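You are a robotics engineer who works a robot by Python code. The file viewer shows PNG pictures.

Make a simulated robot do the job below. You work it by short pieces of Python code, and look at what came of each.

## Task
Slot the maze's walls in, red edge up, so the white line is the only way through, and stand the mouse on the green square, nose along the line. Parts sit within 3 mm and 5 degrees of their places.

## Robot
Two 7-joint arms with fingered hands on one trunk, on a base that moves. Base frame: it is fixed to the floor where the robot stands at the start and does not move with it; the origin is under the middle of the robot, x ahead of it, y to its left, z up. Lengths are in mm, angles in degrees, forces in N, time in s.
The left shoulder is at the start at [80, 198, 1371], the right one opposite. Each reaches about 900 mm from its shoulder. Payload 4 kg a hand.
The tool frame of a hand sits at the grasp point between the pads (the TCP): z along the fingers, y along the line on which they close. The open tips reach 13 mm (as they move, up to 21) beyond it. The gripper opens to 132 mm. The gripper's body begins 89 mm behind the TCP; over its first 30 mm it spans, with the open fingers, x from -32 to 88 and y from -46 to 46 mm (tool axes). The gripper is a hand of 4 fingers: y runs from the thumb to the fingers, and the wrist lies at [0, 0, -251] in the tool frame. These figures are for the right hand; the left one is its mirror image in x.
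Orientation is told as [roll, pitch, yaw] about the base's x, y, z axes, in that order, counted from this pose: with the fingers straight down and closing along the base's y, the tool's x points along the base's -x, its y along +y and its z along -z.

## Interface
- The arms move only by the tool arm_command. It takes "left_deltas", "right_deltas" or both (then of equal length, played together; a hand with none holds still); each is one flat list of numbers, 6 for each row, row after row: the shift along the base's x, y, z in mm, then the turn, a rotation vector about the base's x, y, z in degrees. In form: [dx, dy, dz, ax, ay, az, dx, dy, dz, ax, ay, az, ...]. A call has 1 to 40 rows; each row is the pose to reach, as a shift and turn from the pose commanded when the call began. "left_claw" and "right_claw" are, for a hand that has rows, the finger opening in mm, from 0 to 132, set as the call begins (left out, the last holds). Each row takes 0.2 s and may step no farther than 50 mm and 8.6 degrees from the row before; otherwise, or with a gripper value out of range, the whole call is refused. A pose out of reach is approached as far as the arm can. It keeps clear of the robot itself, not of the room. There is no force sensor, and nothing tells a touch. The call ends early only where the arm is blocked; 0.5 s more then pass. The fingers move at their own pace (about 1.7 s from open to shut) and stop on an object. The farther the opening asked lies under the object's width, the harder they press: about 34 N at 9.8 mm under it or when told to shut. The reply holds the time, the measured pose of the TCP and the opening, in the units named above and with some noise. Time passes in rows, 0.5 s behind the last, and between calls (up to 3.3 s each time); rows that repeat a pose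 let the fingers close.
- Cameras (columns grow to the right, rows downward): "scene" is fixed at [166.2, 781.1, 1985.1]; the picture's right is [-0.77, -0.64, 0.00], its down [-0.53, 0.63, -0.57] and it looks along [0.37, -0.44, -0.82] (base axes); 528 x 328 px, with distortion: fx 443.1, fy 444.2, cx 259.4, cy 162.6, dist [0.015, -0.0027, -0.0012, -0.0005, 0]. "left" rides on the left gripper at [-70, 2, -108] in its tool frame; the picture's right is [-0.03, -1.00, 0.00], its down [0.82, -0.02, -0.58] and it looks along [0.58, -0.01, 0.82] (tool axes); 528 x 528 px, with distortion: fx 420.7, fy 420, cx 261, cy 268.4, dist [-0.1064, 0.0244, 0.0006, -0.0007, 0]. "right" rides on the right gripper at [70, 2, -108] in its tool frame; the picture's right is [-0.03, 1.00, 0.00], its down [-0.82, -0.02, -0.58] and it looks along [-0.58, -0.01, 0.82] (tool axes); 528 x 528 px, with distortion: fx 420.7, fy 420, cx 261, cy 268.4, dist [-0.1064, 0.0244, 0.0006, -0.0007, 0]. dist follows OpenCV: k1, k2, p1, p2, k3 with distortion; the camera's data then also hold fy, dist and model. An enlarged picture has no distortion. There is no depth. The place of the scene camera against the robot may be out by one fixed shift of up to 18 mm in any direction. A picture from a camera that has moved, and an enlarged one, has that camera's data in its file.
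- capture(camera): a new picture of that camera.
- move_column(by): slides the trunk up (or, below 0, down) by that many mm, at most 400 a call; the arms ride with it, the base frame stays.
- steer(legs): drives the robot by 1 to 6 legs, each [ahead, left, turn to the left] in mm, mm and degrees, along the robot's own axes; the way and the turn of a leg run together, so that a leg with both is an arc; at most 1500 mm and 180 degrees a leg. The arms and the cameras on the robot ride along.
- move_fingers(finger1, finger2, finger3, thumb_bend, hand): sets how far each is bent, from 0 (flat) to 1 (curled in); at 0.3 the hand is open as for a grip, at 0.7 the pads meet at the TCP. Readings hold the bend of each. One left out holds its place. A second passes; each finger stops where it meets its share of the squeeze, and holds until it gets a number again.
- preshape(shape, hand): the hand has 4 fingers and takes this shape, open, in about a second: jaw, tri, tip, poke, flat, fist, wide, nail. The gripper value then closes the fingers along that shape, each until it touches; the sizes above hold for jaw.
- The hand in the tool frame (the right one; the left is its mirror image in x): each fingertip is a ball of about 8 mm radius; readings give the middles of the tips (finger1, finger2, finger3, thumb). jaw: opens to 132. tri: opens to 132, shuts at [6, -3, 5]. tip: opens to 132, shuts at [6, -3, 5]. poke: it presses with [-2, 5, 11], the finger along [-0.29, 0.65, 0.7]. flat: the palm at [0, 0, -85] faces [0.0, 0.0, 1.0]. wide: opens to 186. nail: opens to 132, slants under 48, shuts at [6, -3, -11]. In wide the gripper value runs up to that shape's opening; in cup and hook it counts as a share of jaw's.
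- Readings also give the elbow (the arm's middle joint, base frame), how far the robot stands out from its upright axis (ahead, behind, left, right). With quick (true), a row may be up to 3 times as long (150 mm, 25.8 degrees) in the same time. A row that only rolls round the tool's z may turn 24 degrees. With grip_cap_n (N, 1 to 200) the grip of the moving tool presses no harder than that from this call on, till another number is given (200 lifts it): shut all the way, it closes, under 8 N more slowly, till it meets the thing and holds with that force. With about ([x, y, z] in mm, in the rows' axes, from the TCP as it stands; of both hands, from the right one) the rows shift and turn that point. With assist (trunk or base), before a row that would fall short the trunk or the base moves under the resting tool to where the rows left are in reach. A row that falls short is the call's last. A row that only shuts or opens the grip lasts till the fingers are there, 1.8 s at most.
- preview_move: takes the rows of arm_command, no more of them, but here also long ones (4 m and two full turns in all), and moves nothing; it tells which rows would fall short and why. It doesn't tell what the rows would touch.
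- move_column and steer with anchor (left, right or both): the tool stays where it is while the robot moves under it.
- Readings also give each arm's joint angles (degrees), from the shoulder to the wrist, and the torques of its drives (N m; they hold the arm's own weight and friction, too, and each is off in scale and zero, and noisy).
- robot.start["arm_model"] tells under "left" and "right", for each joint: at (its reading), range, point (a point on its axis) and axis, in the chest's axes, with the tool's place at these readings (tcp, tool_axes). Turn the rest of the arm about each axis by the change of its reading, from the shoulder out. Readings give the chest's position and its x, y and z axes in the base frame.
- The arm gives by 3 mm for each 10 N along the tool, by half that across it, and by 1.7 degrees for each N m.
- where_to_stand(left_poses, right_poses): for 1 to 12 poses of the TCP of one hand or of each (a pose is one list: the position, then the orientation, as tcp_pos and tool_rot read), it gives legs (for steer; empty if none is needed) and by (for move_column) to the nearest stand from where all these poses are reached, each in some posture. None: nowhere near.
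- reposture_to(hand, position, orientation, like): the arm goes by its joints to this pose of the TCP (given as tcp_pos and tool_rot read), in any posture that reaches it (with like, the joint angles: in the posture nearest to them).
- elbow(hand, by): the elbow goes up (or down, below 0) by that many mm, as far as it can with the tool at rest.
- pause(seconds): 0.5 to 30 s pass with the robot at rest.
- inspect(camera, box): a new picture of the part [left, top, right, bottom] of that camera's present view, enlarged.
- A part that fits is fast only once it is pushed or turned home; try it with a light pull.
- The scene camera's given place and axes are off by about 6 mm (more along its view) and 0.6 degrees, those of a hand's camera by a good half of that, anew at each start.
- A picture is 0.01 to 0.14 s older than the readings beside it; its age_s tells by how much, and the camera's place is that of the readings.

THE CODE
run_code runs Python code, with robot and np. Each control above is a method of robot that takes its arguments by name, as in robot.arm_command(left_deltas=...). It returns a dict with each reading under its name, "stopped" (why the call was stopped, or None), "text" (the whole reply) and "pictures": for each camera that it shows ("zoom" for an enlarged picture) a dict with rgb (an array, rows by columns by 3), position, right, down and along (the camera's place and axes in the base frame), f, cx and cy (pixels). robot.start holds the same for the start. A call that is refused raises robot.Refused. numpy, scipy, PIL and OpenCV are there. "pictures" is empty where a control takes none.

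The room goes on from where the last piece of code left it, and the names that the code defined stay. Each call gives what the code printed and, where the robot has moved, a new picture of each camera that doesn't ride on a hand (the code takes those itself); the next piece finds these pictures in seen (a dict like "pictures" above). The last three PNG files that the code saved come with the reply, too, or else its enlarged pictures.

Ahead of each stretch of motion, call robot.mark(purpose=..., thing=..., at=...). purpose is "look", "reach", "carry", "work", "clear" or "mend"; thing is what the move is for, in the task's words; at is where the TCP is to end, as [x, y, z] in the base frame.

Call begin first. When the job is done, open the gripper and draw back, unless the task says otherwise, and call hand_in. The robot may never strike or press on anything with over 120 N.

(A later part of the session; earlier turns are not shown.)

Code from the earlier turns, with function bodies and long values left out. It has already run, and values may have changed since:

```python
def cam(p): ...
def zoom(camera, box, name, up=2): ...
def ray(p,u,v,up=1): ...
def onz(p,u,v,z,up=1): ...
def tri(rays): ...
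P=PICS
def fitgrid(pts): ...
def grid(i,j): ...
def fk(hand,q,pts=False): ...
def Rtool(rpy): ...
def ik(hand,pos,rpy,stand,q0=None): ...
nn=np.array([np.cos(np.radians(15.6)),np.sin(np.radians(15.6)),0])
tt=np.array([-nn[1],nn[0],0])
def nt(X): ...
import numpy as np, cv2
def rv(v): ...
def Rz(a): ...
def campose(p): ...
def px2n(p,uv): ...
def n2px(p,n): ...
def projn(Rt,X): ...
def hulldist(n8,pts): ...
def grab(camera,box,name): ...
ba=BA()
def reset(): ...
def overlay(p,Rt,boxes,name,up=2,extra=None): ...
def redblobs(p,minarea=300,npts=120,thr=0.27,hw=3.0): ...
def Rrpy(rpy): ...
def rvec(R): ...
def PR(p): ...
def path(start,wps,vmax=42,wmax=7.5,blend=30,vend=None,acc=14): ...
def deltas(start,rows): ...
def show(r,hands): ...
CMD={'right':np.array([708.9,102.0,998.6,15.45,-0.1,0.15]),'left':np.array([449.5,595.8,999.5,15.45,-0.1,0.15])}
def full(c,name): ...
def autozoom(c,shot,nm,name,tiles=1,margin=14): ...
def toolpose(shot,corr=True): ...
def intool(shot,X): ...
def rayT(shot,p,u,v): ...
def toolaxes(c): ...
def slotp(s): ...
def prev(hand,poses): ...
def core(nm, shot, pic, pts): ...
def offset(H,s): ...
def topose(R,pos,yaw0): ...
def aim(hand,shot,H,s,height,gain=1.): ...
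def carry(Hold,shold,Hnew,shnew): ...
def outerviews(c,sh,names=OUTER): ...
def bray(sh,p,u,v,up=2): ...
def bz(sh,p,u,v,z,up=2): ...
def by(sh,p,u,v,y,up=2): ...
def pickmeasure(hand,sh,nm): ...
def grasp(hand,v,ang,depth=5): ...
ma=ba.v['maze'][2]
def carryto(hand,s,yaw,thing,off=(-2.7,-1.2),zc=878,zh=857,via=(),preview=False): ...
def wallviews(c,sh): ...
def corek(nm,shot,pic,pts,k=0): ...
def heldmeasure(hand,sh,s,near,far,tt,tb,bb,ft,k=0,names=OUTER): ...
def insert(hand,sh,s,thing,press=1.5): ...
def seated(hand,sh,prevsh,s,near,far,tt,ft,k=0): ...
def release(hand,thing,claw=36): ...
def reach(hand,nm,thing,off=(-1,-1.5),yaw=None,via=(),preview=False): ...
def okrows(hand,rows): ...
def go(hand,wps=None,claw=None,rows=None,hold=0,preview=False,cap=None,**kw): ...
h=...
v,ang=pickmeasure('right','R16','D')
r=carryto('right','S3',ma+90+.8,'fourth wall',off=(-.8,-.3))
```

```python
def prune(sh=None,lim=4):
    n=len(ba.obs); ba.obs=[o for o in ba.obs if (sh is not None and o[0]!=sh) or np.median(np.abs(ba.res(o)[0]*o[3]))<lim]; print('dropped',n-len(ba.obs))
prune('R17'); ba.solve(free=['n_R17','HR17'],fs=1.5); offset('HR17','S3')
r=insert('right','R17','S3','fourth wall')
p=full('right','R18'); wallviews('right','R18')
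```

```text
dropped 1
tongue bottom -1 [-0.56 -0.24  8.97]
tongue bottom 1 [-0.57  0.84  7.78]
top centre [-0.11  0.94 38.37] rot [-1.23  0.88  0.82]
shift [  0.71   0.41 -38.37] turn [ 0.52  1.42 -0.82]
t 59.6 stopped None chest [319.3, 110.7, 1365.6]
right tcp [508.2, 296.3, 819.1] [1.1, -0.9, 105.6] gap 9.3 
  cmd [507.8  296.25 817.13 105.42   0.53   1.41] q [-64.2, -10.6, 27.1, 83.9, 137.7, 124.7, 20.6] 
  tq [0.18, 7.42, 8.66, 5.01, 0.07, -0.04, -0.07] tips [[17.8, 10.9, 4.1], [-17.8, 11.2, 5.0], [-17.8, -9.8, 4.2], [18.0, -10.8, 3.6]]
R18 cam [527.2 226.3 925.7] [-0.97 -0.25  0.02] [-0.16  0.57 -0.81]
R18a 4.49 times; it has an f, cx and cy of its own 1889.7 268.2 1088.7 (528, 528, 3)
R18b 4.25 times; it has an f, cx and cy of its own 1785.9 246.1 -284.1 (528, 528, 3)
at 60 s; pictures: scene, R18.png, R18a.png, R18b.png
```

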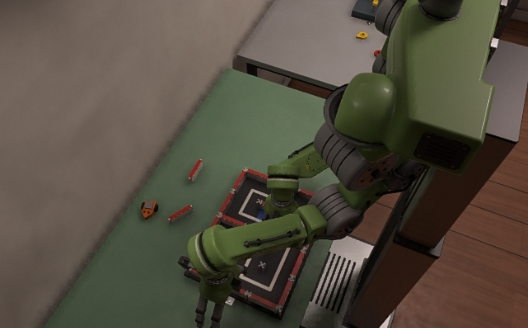

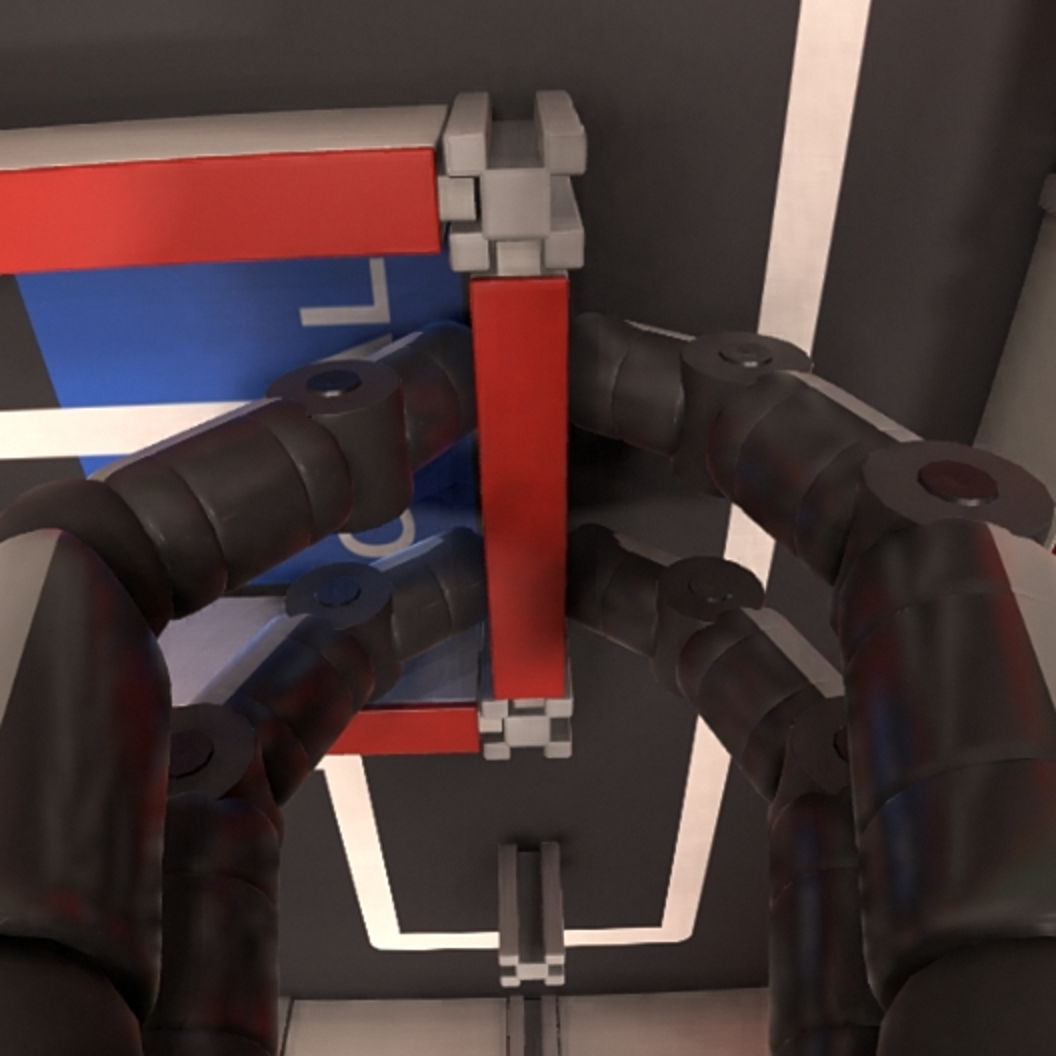

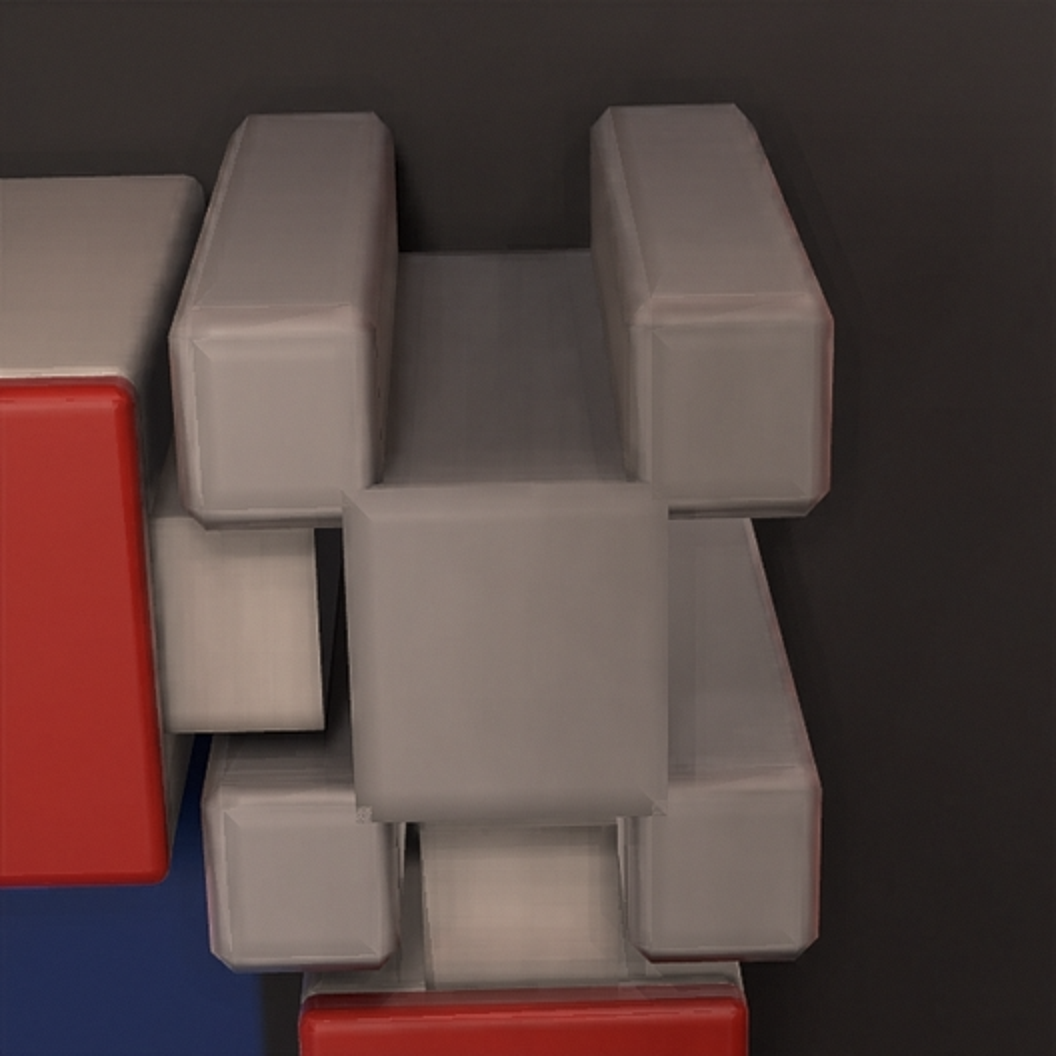

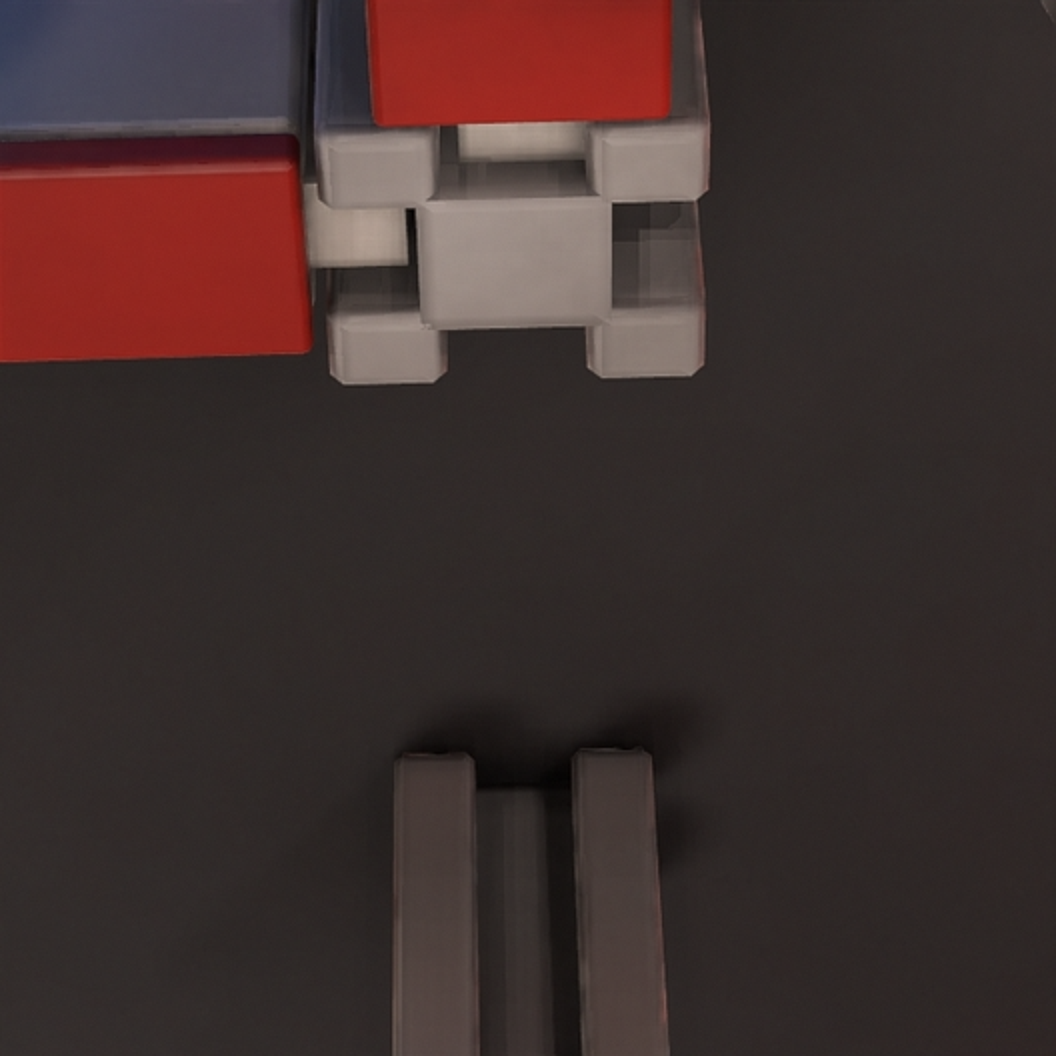

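```python
h=seated('right','R18','R17','S3',((2,3),[(342,490),(668,481),(667,818),(356,824)]),((2,2),[(417,203),(612,198),(610,325),(421,331)]),[(421,826),(618,820)],[(460,162),(587,159)],k=1)
prune(); ba.solve(fs=1.5,it=6); ba.report(keys=['cam_right','maze','E','F','ztop'],shots=[])
zt=ba.v['ztop'][0]-31.3
def tri2(a,b):
    rs=[bray(*a),bray(*b)]; return tri([(o,d/np.linalg.norm(d)) for o,d in rs])
MP={'nose top':((408,445),(946,556)),'nose bot':((425,490),(900,337)),'shoulder L top':((519,376),(698,483)),'shoulder L bot':((537,424),(652,248)),'rear L top':((583,190),(140,548)),'rear R top':((424,165),(212,757)),
 'box rear L':((545,196),(232,668)),'box front L':((505,306),(550,632)),'box front R':((394,288),(590,769)),'box rear R':((435,179),(284,804)),'eye L':((465,365),(724,607)),'eye R':((393,353),(743,698)),'wheel L ctr':((601,302),(337,352))}
MX={}
for k,(a,b) in MP.items():
    X,e=tri2(('sc',P['mo'],*a),('R14',P['R14m'],*b)); MX[k]=X; print(k,X,'h',round(X[2]-zt,1),np.round(e,1),nt(X)[:2])
hd=MX['nose top']-(MX['rear L top']+MX['rear R top'])/2; mh=np.degrees(np.arctan2(hd[1],hd[0])); print('heading',mh,np.linalg.norm(hd))
o_=(MX['rear L top']+MX['rear R top'])/2; o_[2]=zt
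for k,X in MX.items(): print(k,Rz(mh).T@(X-o_))
for sh,pic,L in (('R2','R2',[(868,362),(1050,495),(205,385)]),('R17','R17',[(746,354),(958,483),(333,381)])):
    for u,v_ in L:
        o,d=rayT(sh,P[pic],(u+.5)/2-.5,(v_+.5)/2-.5); print(sh,'joint',o+d*(29-o[0])/d[0])
```

```text
n_R18 [-1.28  0.69 -0.75  0.03  0.04 -0.09] +- [0.16 0.12 0.21 0.09 0.1  0.02]
HR18 [505.96 295.62 825.18   0.37  -0.08 105.59] +- [0.03 0.07 0.16 0.56 0.13 0.03]
R18 (2, 3):0.4 (2, 2):0.3 HR18:0.5 HR18:0.1 HR18:0.2 HR18:0.1
tongue bottom -1 [  0.21   0.37 -30.05]
tongue bottom 1 [  0.21   0.61 -29.94]
top centre [0.17 0.29 0.01] rot [ 0.37 -0.08  0.18]
off [-1.54 -0.39  0.88] in tool [ 0.04  0.52 -7.17]
dropped 0
cam_right [ 0.71  0.64  1.96 -0.23 -0.09 -0.37] +- [0.41 0.97 1.3  0.04 0.05 0.05]
maze [538.25 351.63  15.41 825.05  90.  ] +- [0.41 0.4  0.05 1.57 0.02]
E [847.11 311.17 107.06] +- [0.43 0.49 0.11]
F [769.34 451.03  75.66] +- [0.48 0.6  0.09]
ztop [812.97] +- [1.57]
nose top [843.21 530.23 802.6 ] h 20.9 [0.1 0.1] [954.74 283.94]
nose bot [843.12 530.82 785.94] h 4.3 [0. 0.] [954.82 284.54]
shoulder L top [837.49 507.81 803.38] h 21.7 [0.4 0.4] [943.19 263.89]
shoulder L bot [837.52 508.09 785.47] h 3.8 [0.1 0.1] [943.31 264.14]
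rear L top [858.47 472.92 802.39] h 20.7 [0.3 0.3] [954.03 224.64]
rear R top [885.59 488.28 802.97] h 21.3 [0.1 0.1] [984.28 232.14]
box rear L [859.29 479.9  809.4 ] h 27.7 [0.1 0.1] [956.69 231.14]
box front L [847.9  500.27 809.31] h 27.6 [0.5 0.5] [951.2  253.82]
box front R [866.6  510.93 809.22] h 27.5 [0.4 0.4] [972.08 259.07]
box rear R [877.89 490.62 809.42] h 27.8 [0.1 0.1] [977.49 236.46]
eye L [845.44 512.99 807.15] h 25.5 [0.3 0.3] [952.25 266.74]
eye R [857.64 519.78 807.09] h 25.4 [0.4 0.4] [965.83 270.  ]
wheel L ctr [843.48 484.41 793.48] h 11.8 [0.3 0.3] [942.68 239.74]
heading 120.14957994890388 57.3862337123582
nose top [57.39 -0.   20.92]
nose bot [57.95 -0.23  4.27]
shoulder L top [40.88 16.21 21.71]
shoulder L bot [41.1  16.04  3.8 ]
rear L top [ 0.17 15.58 20.72]
rear R top [ -0.17 -15.58  21.3 ]
box rear L [ 5.79 11.37 27.73]
box front L [29.13 10.99 27.63]
box front R [ 28.96 -10.54  27.55]
box rear R [  5.72 -10.1   27.75]
eye L [41.37  6.73 25.48]
eye R [41.11 -7.23 25.41]
wheel L ctr [17.64 22.77 11.81]
R2 joint [ 29.    41.23 -17.7 ]
R2 joint [ 29.    48.29 -46.24]
R2 joint [ 29.   -34.39 -21.15]
R17 joint [ 29.    27.45 -15.36]
R17 joint [ 29.    40.59 -44.13]
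R17 joint [ 29.   -19.72 -21.06]
at 60 s; pictures: none, as the robot has not moved
```

```python
for k,(u,v_),a in [(0,(257,280),180-35),(1,(271,273),20.5),(2,(260,273),180-31),(3,(268,268),28)]:
    pts_=[]
    for s_ in (0,200):
        o,d=rayT('R2',P[f'tip{k}'],u+s_*np.cos(np.radians(a)),v_+s_*np.sin(np.radians(a))); xx=18.6 if k<2 else -17.3; pts_.append(o+d*(xx-o[0])/d[0])
    d=pts_[1]-pts_[0]; print(k,pts_,np.degrees(np.arctan2(abs(d[1]),-d[2])))
ma=ba.v['maze'][2]
mo0=o_.copy(); mtcp=mo0+Rz(mh)@np.array([38.3+18,0,22.5]); stc=slotp('ST')+Rz(ma-90)@np.array([38.3+18-29.4,0,0]); stc[2]=793.7+22.5
poses={'E':[*ba.v['E'][:2],807,107],'S2':[*slotp('S2')[:2],818,105.4],'S2hi':[*slotp('S2')[:2],878,105.4],'F':[*ba.v['F'][:2],807,75.7],'S1':[*slotp('S1')[:2],818,105.4],'mouse':[*mtcp,mh-180],'ST':[*stc,ma+90]}
for (sn,st_,th) in [(340,150,25),(335,150,22),(340,170,20)]:
    b=sn*nn+st_*tt; q0=[-20,0,30,70,135,125,0]; print('stand',b[:2],th)
    for k,p_ in poses.items():
        q0[6]=50-(p_[3]-15.5-th); q,e=ik('right',p_[:3],[0,0,p_[3]],(b[0],b[1],15.5+th,1366),q0=q0)
        sh_=b+Rz(15.5+th)@np.array([80,-198,0]); print('  ',k,np.round(q),round(e,1),'radius',round(np.linalg.norm((np.array(p_[:3])-sh_)[:2])))
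print(robot.where_to_stand(right_poses=[[float(x) for x in [*p_[:3],0,0,p_[3]]] for p_ in poses.values()])['text'])
```

```text
0 [array([ 18.6 , -28.46,   3.9 ]), array([ 18.6 , -33.36,  -8.14])] 22.15862836511985
1 [array([18.6 , 29.33,  4.46]), array([18.6 , 36.42, -3.65])] 41.15559212364714
2 [array([-17.3 , -27.66,   2.88]), array([-17.3 , -35.36,  -5.84])] 41.432315489355595
3 [array([-17.3 ,  28.9 ,   3.22]), array([-17.3 ,  36.92,  -5.1 ])] 43.93599724279113
stand [287.14 235.91] 25
   E [ 15.  -1.  28.  69. 140. 118. -31.] 0.0 radius 409
   S2 [-48. -30.  26. 104. 136. 125.  29.] 0.0 radius 246
   S2hi [-48. -33.  35. 109. 124. 142.  17.] 0.0 radius 246
   F [ -6.   4.  25.  66. 141. 117.  22.] 0.0 radius 429
   S1 [-38. -10.  27.  82. 136. 125.  20.] 0.0 radius 363
   mouse [ -6.  36.   7.  39. 150.  99. 167.] 0.0 radius 537
   ST [-30. -10.  28.  82. 137. 124.  12.] 0.0 radius 363
stand [282.32 234.56] 22
   E [ 12.   2.  26.  67. 141. 117. -30.] 0.0 radius 423
   S2 [-49. -28.  27. 102. 136. 125.  27.] 0.0 radius 257
   S2hi [-49. -32.  35. 106. 124. 143.  15.] 0.0 radius 257
   F [ -9.   8.  23.  63. 142. 115.  23.] 0.0 radius 444
   S1 [-40.  -7.  27.  80. 137. 124.  19.] 0.0 radius 376
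   mouse [ -9.  44.   1.  32. 152.  93. 169.] 0.0 radius 552
   ST [-32.  -7.  27.  79. 137. 123.  12.] 0.0 radius 377
stand [281.76 255.17] 20
   E [ 12.   1.  27.  67. 141. 117. -32.] 0.0 radius 421
   S2 [-49. -31.  26. 104. 136. 125.  26.] 0.0 radius 244
   S2hi [-49. -34.  34. 109. 124. 142.  14.] 0.0 radius 244
   F [-10.   6.  24.  65. 141. 116.  21.] 0.0 radius 437
   S1 [-41. -10.  27.  83. 136. 125.  18.] 0.0 radius 363
   mouse [-10.  40.   4.  36. 151.  96. 166.] 0.0 radius 545
   ST [-33.  -9.  28.  81. 137. 124.  10.] 0.0 radius 365
legs: [[75.0, 225.0, 0.0], [0.0, 0.0, 15.0]]
by: -100.0
at 60 s; pictures: scene
```

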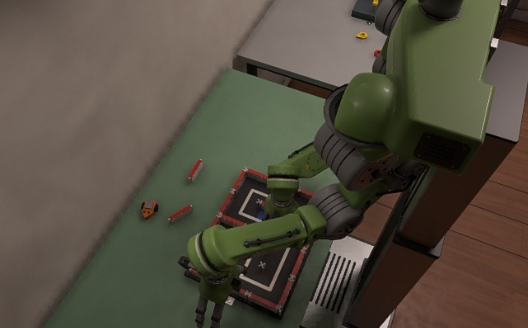

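```python
release('right','fourth wall')
w=ba.v['E']; c=CMD['right']
robot.mark(purpose='reach',thing='fifth wall',at=[float(w[0]),float(w[1]),808.])
r=go('right',[[c[0],c[1],872,c[3]],[w[0],w[1],872,w[2]],[w[0],w[1],858,w[2]]],blend=35)
p=full('right','R19')
```

```text
t 61.0 stopped None chest [319.6, 111.1, 1365.5]
right tcp [507.8, 294.6, 814.9] [1.2, -0.8, 105.6] gap 36.2 
  cmd [507.8  296.25 817.13 105.42   0.53   1.41] q [-64.2, -10.6, 27.0, 83.8, 137.8, 124.5, 20.7] 
  tq [0.53, 8.07, 9.61, 6.38, 0.05, -0.01, -0.06] tips [[18.2, 26.3, 4.4], [-17.2, 25.4, 4.7], [-17.7, -26.5, 5.1], [18.0, -26.0, 4.9]]
t 64.1 stopped None chest [322.3, 111.7, 1365.0]
right tcp [846.6, 311.1, 858.6] [0.3, 0.2, 107.3] gap 36.3 
  cmd [847.11 311.17 858.   107.06   0.     0.  ] q [-27.5, 31.7, 15.8, 44.3, 143.2, 112.4, -11.1] 
  tq [0.13, 17.03, 12.42, 6.77, 0.02, -0.17, 0.04] tips [[18.2, 26.3, 4.4], [-17.2, 25.4, 4.7], [-17.7, -26.5, 5.1], [18.0, -26.0, 4.9]]
R19 cam [866.6 244.  965.7] [-0.96 -0.27  0.  ] [-0.16  0.55 -0.82]
at 64 s; pictures: scene, R19.png
```

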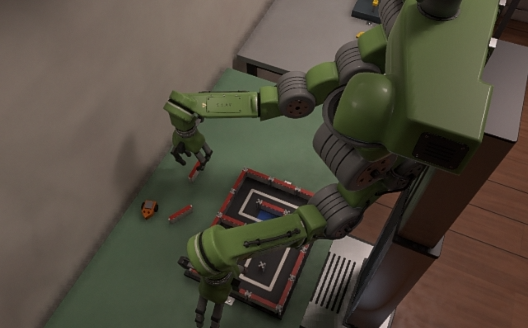

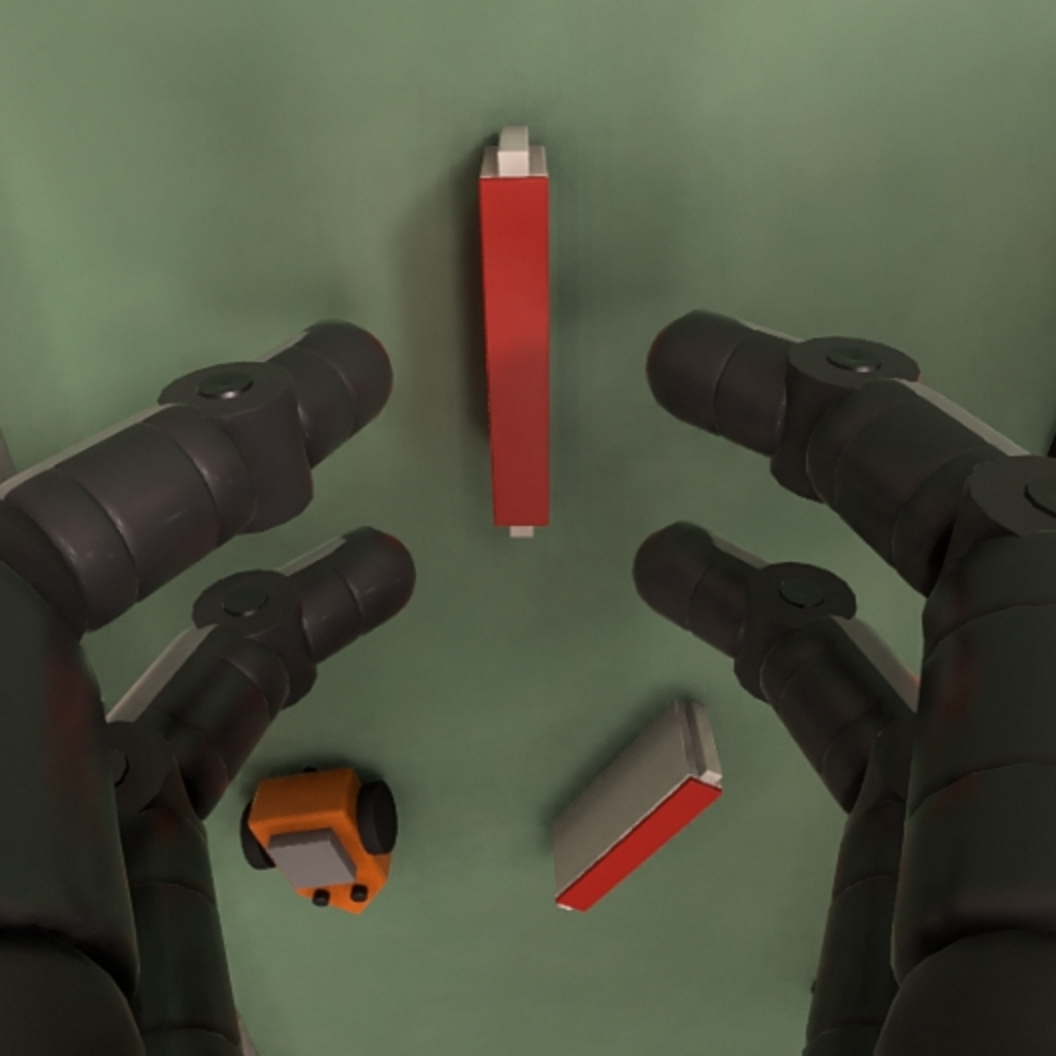

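```python
v,ang=pickmeasure('right','R19','E')
zoom('right',[112,372,206,466],'R19m')
r=robot.steer(legs=[[25,128.4,22]],anchor='right'); print(r['text'])
p=full('right','R20')
```

```text
n_R19 [-0.4   0.22 -0.22  0.02  0.02  0.03] +- [0.26 0.23 0.22 0.09 0.09 0.07]
E [847.12 311.16 107.03] +- [0.04 0.08 0.07]
R19 E:0.1 E:0.1
wall in tool [-0.09 -0.37 44.26] angle 0.14917640855496592 off [-0.13  0.01 -0.76]
R19m 5.26 times; it has an f, cx and cy of its own 2211.2 815.1 -549.8 (528, 528, 3)
time_s: 67.6
left_tcp_pos: [224.3, 733.7, 998.8]
left_tool_rot: [-0.1, 0.0, 37.1]
left_finger_gap: 132.0
left_shape: jaw
left_bend: [0.3, 0.3, 0.3, 0.3]
left_fingertips: [[-18.7, 74.0, 4.9], [18.2, 73.8, 4.9], [17.8, -74.1, 4.8], [-18.1, -73.4, 5.8]]
left_joint angles: [53.8, -46.9, 82.5, 82.4, 105.6, 164.1, 141.8]
left_joint torques: [-0.59, 5.93, 15.8, 7.3, -0.04, 0.02, -0.03]
left_elbow: [227.1, 446.7, 1140.3]
right_tcp_pos: [847.4, 308.9, 858.5]
right_tool_rot: [0.0, -0.2, 107.2]
right_finger_gap: 36.3
right_shape: jaw
right_bend: [0.59, 0.59, 0.59, 0.59]
right_fingertips: [[18.2, 26.3, 4.4], [-17.2, 25.4, 4.7], [-17.7, -26.5, 5.1], [18.0, -26.0, 4.9]]
right_joint angles: [11.8, -2.9, 35.9, 69.0, 134.8, 127.6, -37.3]
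right_joint torques: [0.44, 10.44, 11.58, 6.2, -0.05, 0.03, -0.07]
right_elbow: [573.0, 174.4, 1080.0]
trunk travel left (down, up): [-779.0, 61.0]
robot x, y, heading: [283.8, 236.0, 37.0]
stands out: [561.0, 275.0, 516.0, 374.0]
chest position: [286.5, 238.8, 1368.7]
chest axes: [[0.7964, 0.6048, -0.0016], [-0.6048, 0.7964, -0.0012], [0.0006, 0.0019, 1.0]]
R20 cam [866.7 240.4 965. ] [-0.96 -0.27 -0.  ] [-0.16  0.56 -0.81]
at 68 s; pictures: scene, R19m.png, R20.png
```

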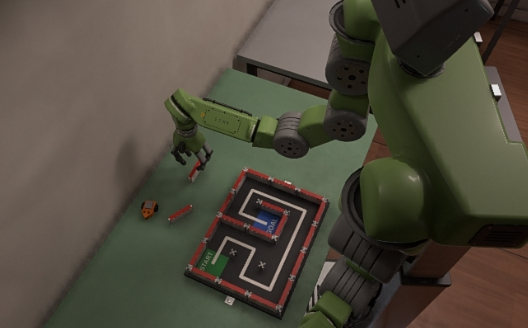

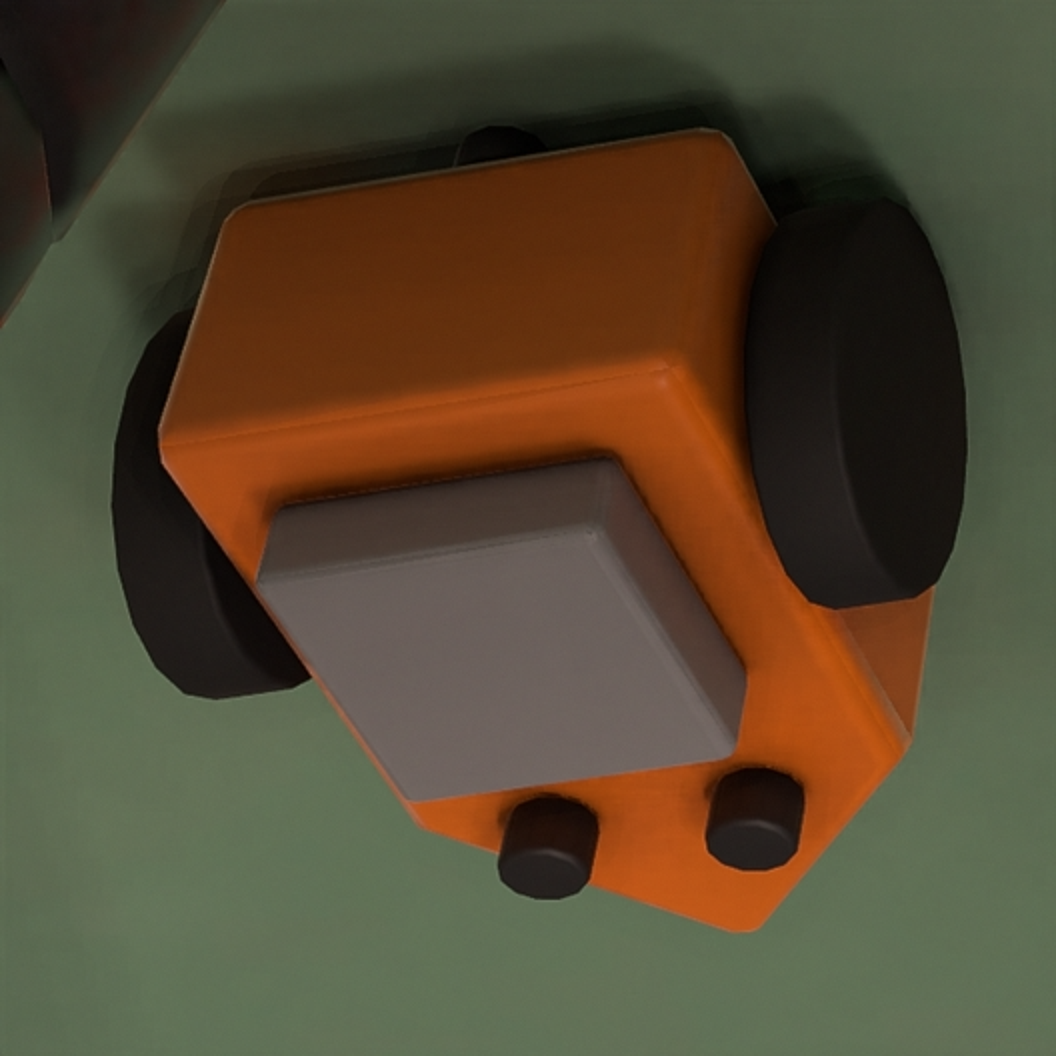

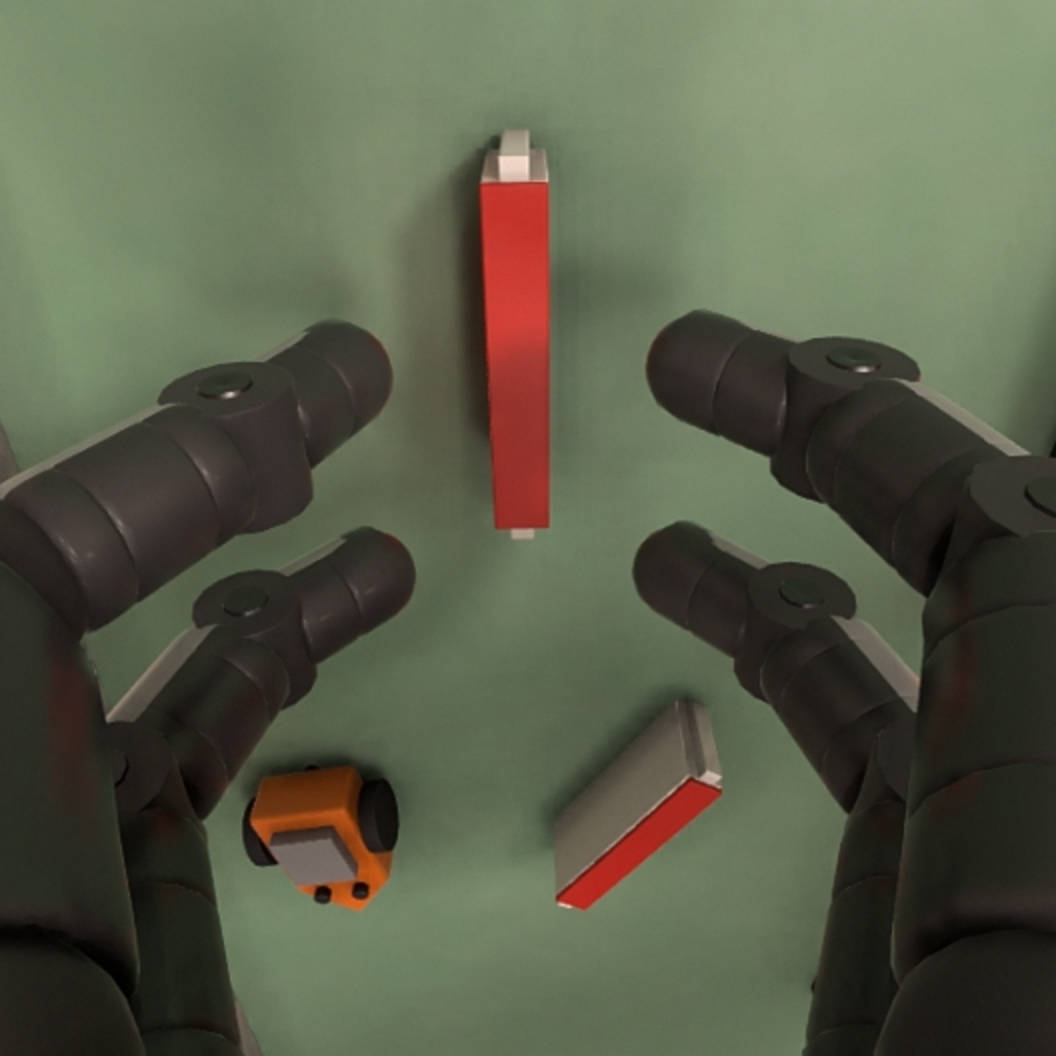

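```python
v,ang=pickmeasure('right','R20','E')
c=CMD['right'].copy(); c[:3]+=toolaxes(c)@np.array([v[0]-.5,v[1]+.1,v[2]+5.5]); c[3]-=ang
r=go('right',[c],claw=28,vmax=25)
p=full('right','R21'); v,ang=pickmeasure('right','R21','E')
assert abs(v[0])<2.5 and abs(v[1])<2 and -9<v[2]<-3
r=go('right',claw=0)
assert 5<r['right_finger_gap']<14
off=toolpose('R21')[1]-CMD['right'][:3]
r=carryto('right','S2',ma+90+.3,'fifth wall',off=(off[0]-1.2,off[1]))
p=full('right','R22'); wallviews('right','R22')
```

```text
n_R20 [-0.67  1.89 -0.17  0.08  0.03 -0.01] +- [0.25 0.22 0.22 0.09 0.09 0.04]
E [847.12 311.16 107.03] +- [0.01 0.03 0.03]
R20 E:0.1 E:0.0
wall in tool [-0.82 -0.27 44.13] angle 0.14620883894670247 off [ 0.04 -1.03 -0.9 ]
t 69.4 stopped None chest [285.8, 236.6, 1369.6]
right tcp [847.8, 309.3, 807.5] [0.0, -0.2, 107.2] gap 28.2 
  cmd [846.89 312.48 808.37 106.91   0.     0.  ] q [11.5, 0.3, 28.2, 66.2, 141.4, 116.1, -30.2] 
  tq [0.16, 10.82, 11.23, 6.47, 0.01, -0.03, 0.01] tips [[18.0, 22.1, 4.9], [-18.4, 20.8, 5.1], [-18.2, -21.8, 5.6], [17.9, -22.4, 5.3]]
R21 cam [866.8 242.  915.1] [-0.96 -0.27 -0.  ] [-0.15  0.56 -0.81]
n_R21 [-0.84  1.29  0.67 -0.03  0.    0.06] +- [0.17 0.13 0.18 0.08 0.1  0.03]
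E [847.12 311.16 107.03] +- [0.01 0.02 0.02]
R21 E:0.1 E:0.2
wall in tool [-0.16  0.15 -5.03] angle 0.11272887849285704 off [ 0.42 -1.41 -0.43]
t 71.0 stopped None chest [285.8, 236.6, 1369.6]
right tcp [847.7, 309.3, 807.4] [0.0, -0.2, 107.2] gap 9.8 
  cmd [846.89 312.48 808.37 106.91   0.     0.  ] q [11.5, 0.3, 28.2, 66.2, 141.4, 116.1, -30.3] 
  tq [0.34, 10.99, 11.12, 6.6, 0.01, -0.08, -0.03] tips [[18.0, 11.1, 3.8], [-17.3, 10.8, 3.6], [-18.3, -9.6, 3.7], [18.6, -9.0, 4.4]]
t 74.2 stopped None chest [286.8, 237.5, 1369.5]
right tcp [483.7, 384.1, 857.2] [-0.1, -0.1, 105.6] gap 9.8 
  cmd [483.69 384.47 857.   105.71   0.     0.  ] q [-49.4, -30.7, 31.4, 105.5, 129.8, 134.6, 20.8] 
  tq [0.85, 2.8, 7.97, 7.12, 0.11, -0.13, -0.02] tips [[18.0, 11.1, 3.8], [-17.3, 10.8, 3.6], [-18.3, -9.6, 3.7], [17.8, -8.8, 4.4]]
R22 cam [500.6 314.4 965.1] [-0.97 -0.25 -0.  ] [-0.14  0.56 -0.82]
R22a 4.49 times; it has an f, cx and cy of its own 1889.7 268.2 1088.7 (528, 528, 3)
R22b 4.25 times; it has an f, cx and cy of its own 1785.9 246.1 -284.1 (528, 528, 3)
at 74 s; pictures: scene, R22.png, R22a.png, R22b.png
```

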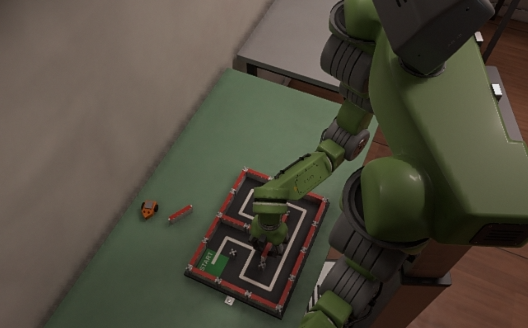

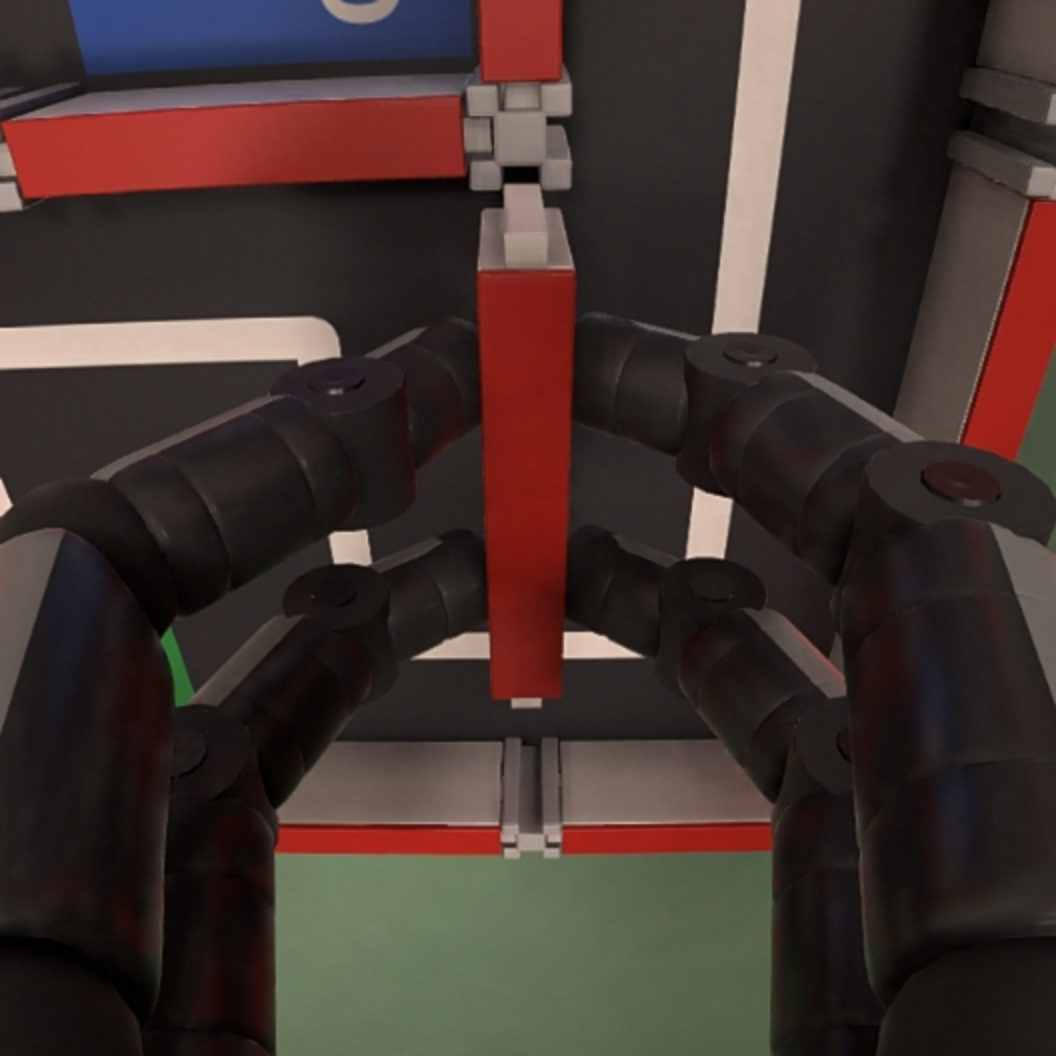

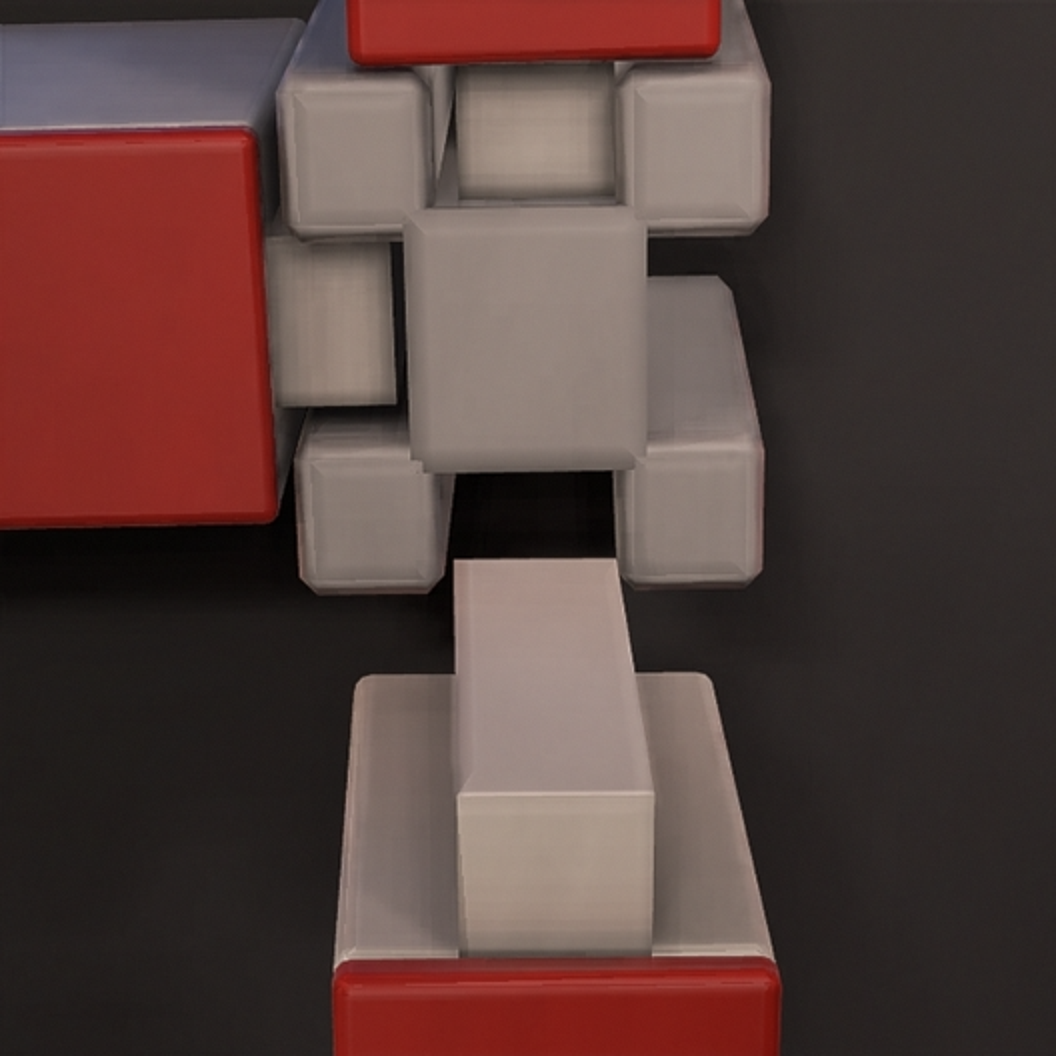

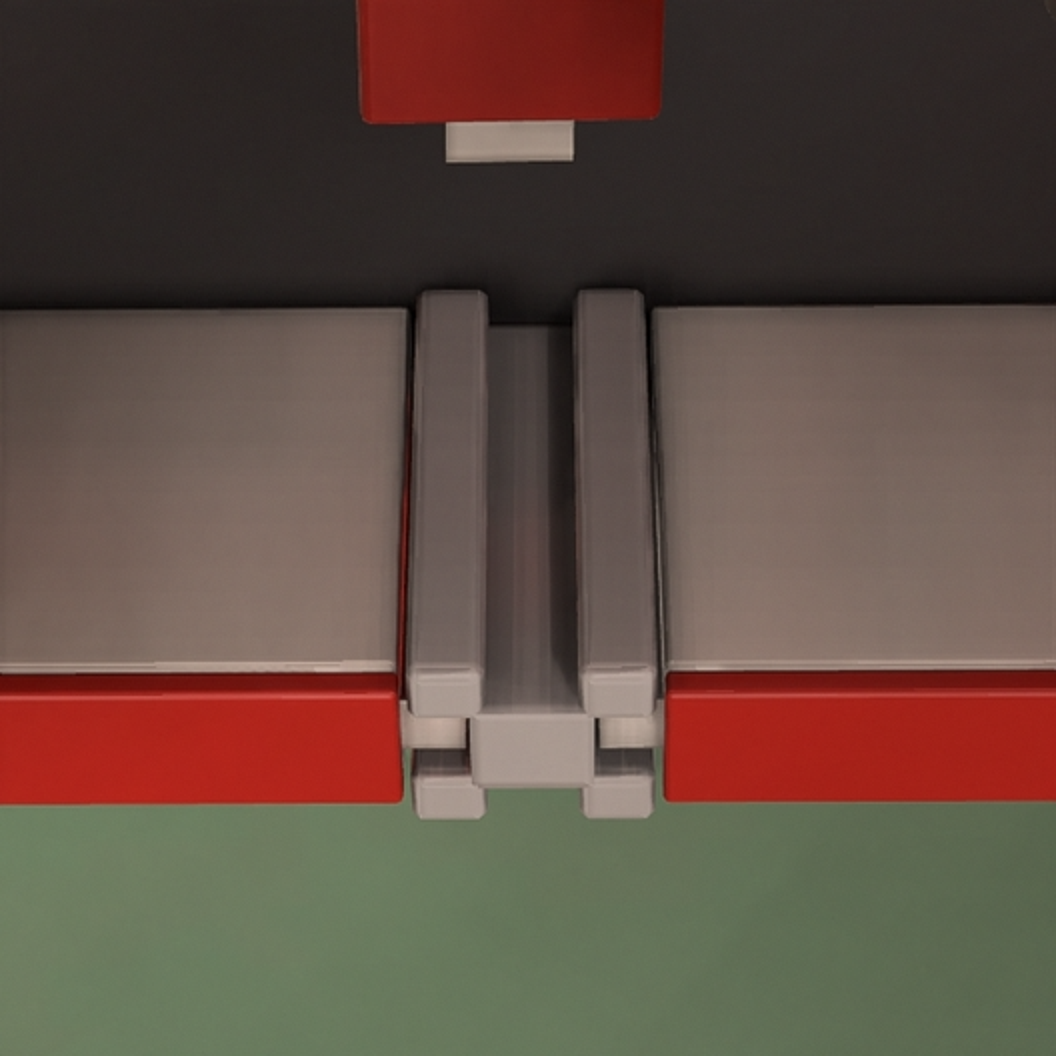

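```python
heldmeasure('right','R22','S2',((2,2),[(403,211),(648,207),(646,469),(412,474)]),((2,0),[(470,715),(594,714),(594,787),(472,788)]),
  [(457,794),(654,792)],[(453,560),(616,559)],[(357,676),(710,673)],[(446,163),(574,161)],k=1)
prune('R22'); ba.solve(free=['n_R22','HR22'],fs=1.5); Rs,ts=offset('HR22','S2')
assert np.abs((ba.pose('HR22')[1]-ts)[:2]).max()<3
r=insert('right','R22','S2','fifth wall')
p=full('right','R23'); wallviews('right','R23')
```

```text
[((1.5, 0), 1), ((2.5, 0), 1), ((3, 1.5), 1)]
n_R22 [ 0.02  0.77 -0.52 -0.04  0.05 -0.04] +- [0.06 0.05 0.07 0.02 0.02 0.01]
HR22 [482.43 382.99 863.58  -1.56  -0.19 104.63] +- [0.03 0.04 0.07 0.07 0.05 0.02]
R22 (2, 2):0.2 (2, 0):0.1 HR22:0.3 HR22:0.2 HR22:0.1 HR22:0.1 (2.5, 0):0.1 (1.5, 0):0.1 (1.5, 0):0.1 (2.5, 0):0.1 (3, 1.5):0.4
tongue bottom -1 [0.15 0.18 8.42]
tongue bottom 1 [ 0.15 -0.85  8.67]
top centre [ 0.06  0.48 38.53] rot [-1.56 -0.18 -0.78]
off [ 0.07 -1.24 -0.37] in tool [-0.13  1.34 -6.95]
dropped 0
tongue bottom -1 [0.15 0.18 8.42]
tongue bottom 1 [ 0.15 -0.85  8.67]
top centre [ 0.06  0.48 38.53] rot [-1.56 -0.18 -0.78]
shift [  0.3    0.01 -38.57] turn [-0.58  1.46  0.78]
t 76.6 stopped None chest [284.7, 235.9, 1368.9]
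right tcp [483.2, 381.4, 817.6] [1.4, -0.2, 106.3] gap 9.8 
  cmd [483.99 384.48 816.93 106.49  -0.59   1.45] q [-47.9, -27.6, 25.3, 102.5, 137.6, 125.0, 25.1] 
  tq [-0.22, 3.05, 7.06, 4.48, 0.55, 0.0, -0.14] tips [[18.0, 11.1, 3.8], [-17.3, 10.8, 3.6], [-18.3, -9.6, 3.7], [17.5, -9.9, 3.6]]
R23 cam [503.8 315.5 925.4] [-0.97 -0.26  0.03] [-0.17  0.56 -0.81]
R23a 4.49 times; it has an f, cx and cy of its own 1889.7 268.2 1088.7 (528, 528, 3)
R23b 4.25 times; it has an f, cx and cy of its own 1785.9 246.1 -284.1 (528, 528, 3)
at 77 s; pictures: scene, R23.png, R23a.png, R23b.png
```

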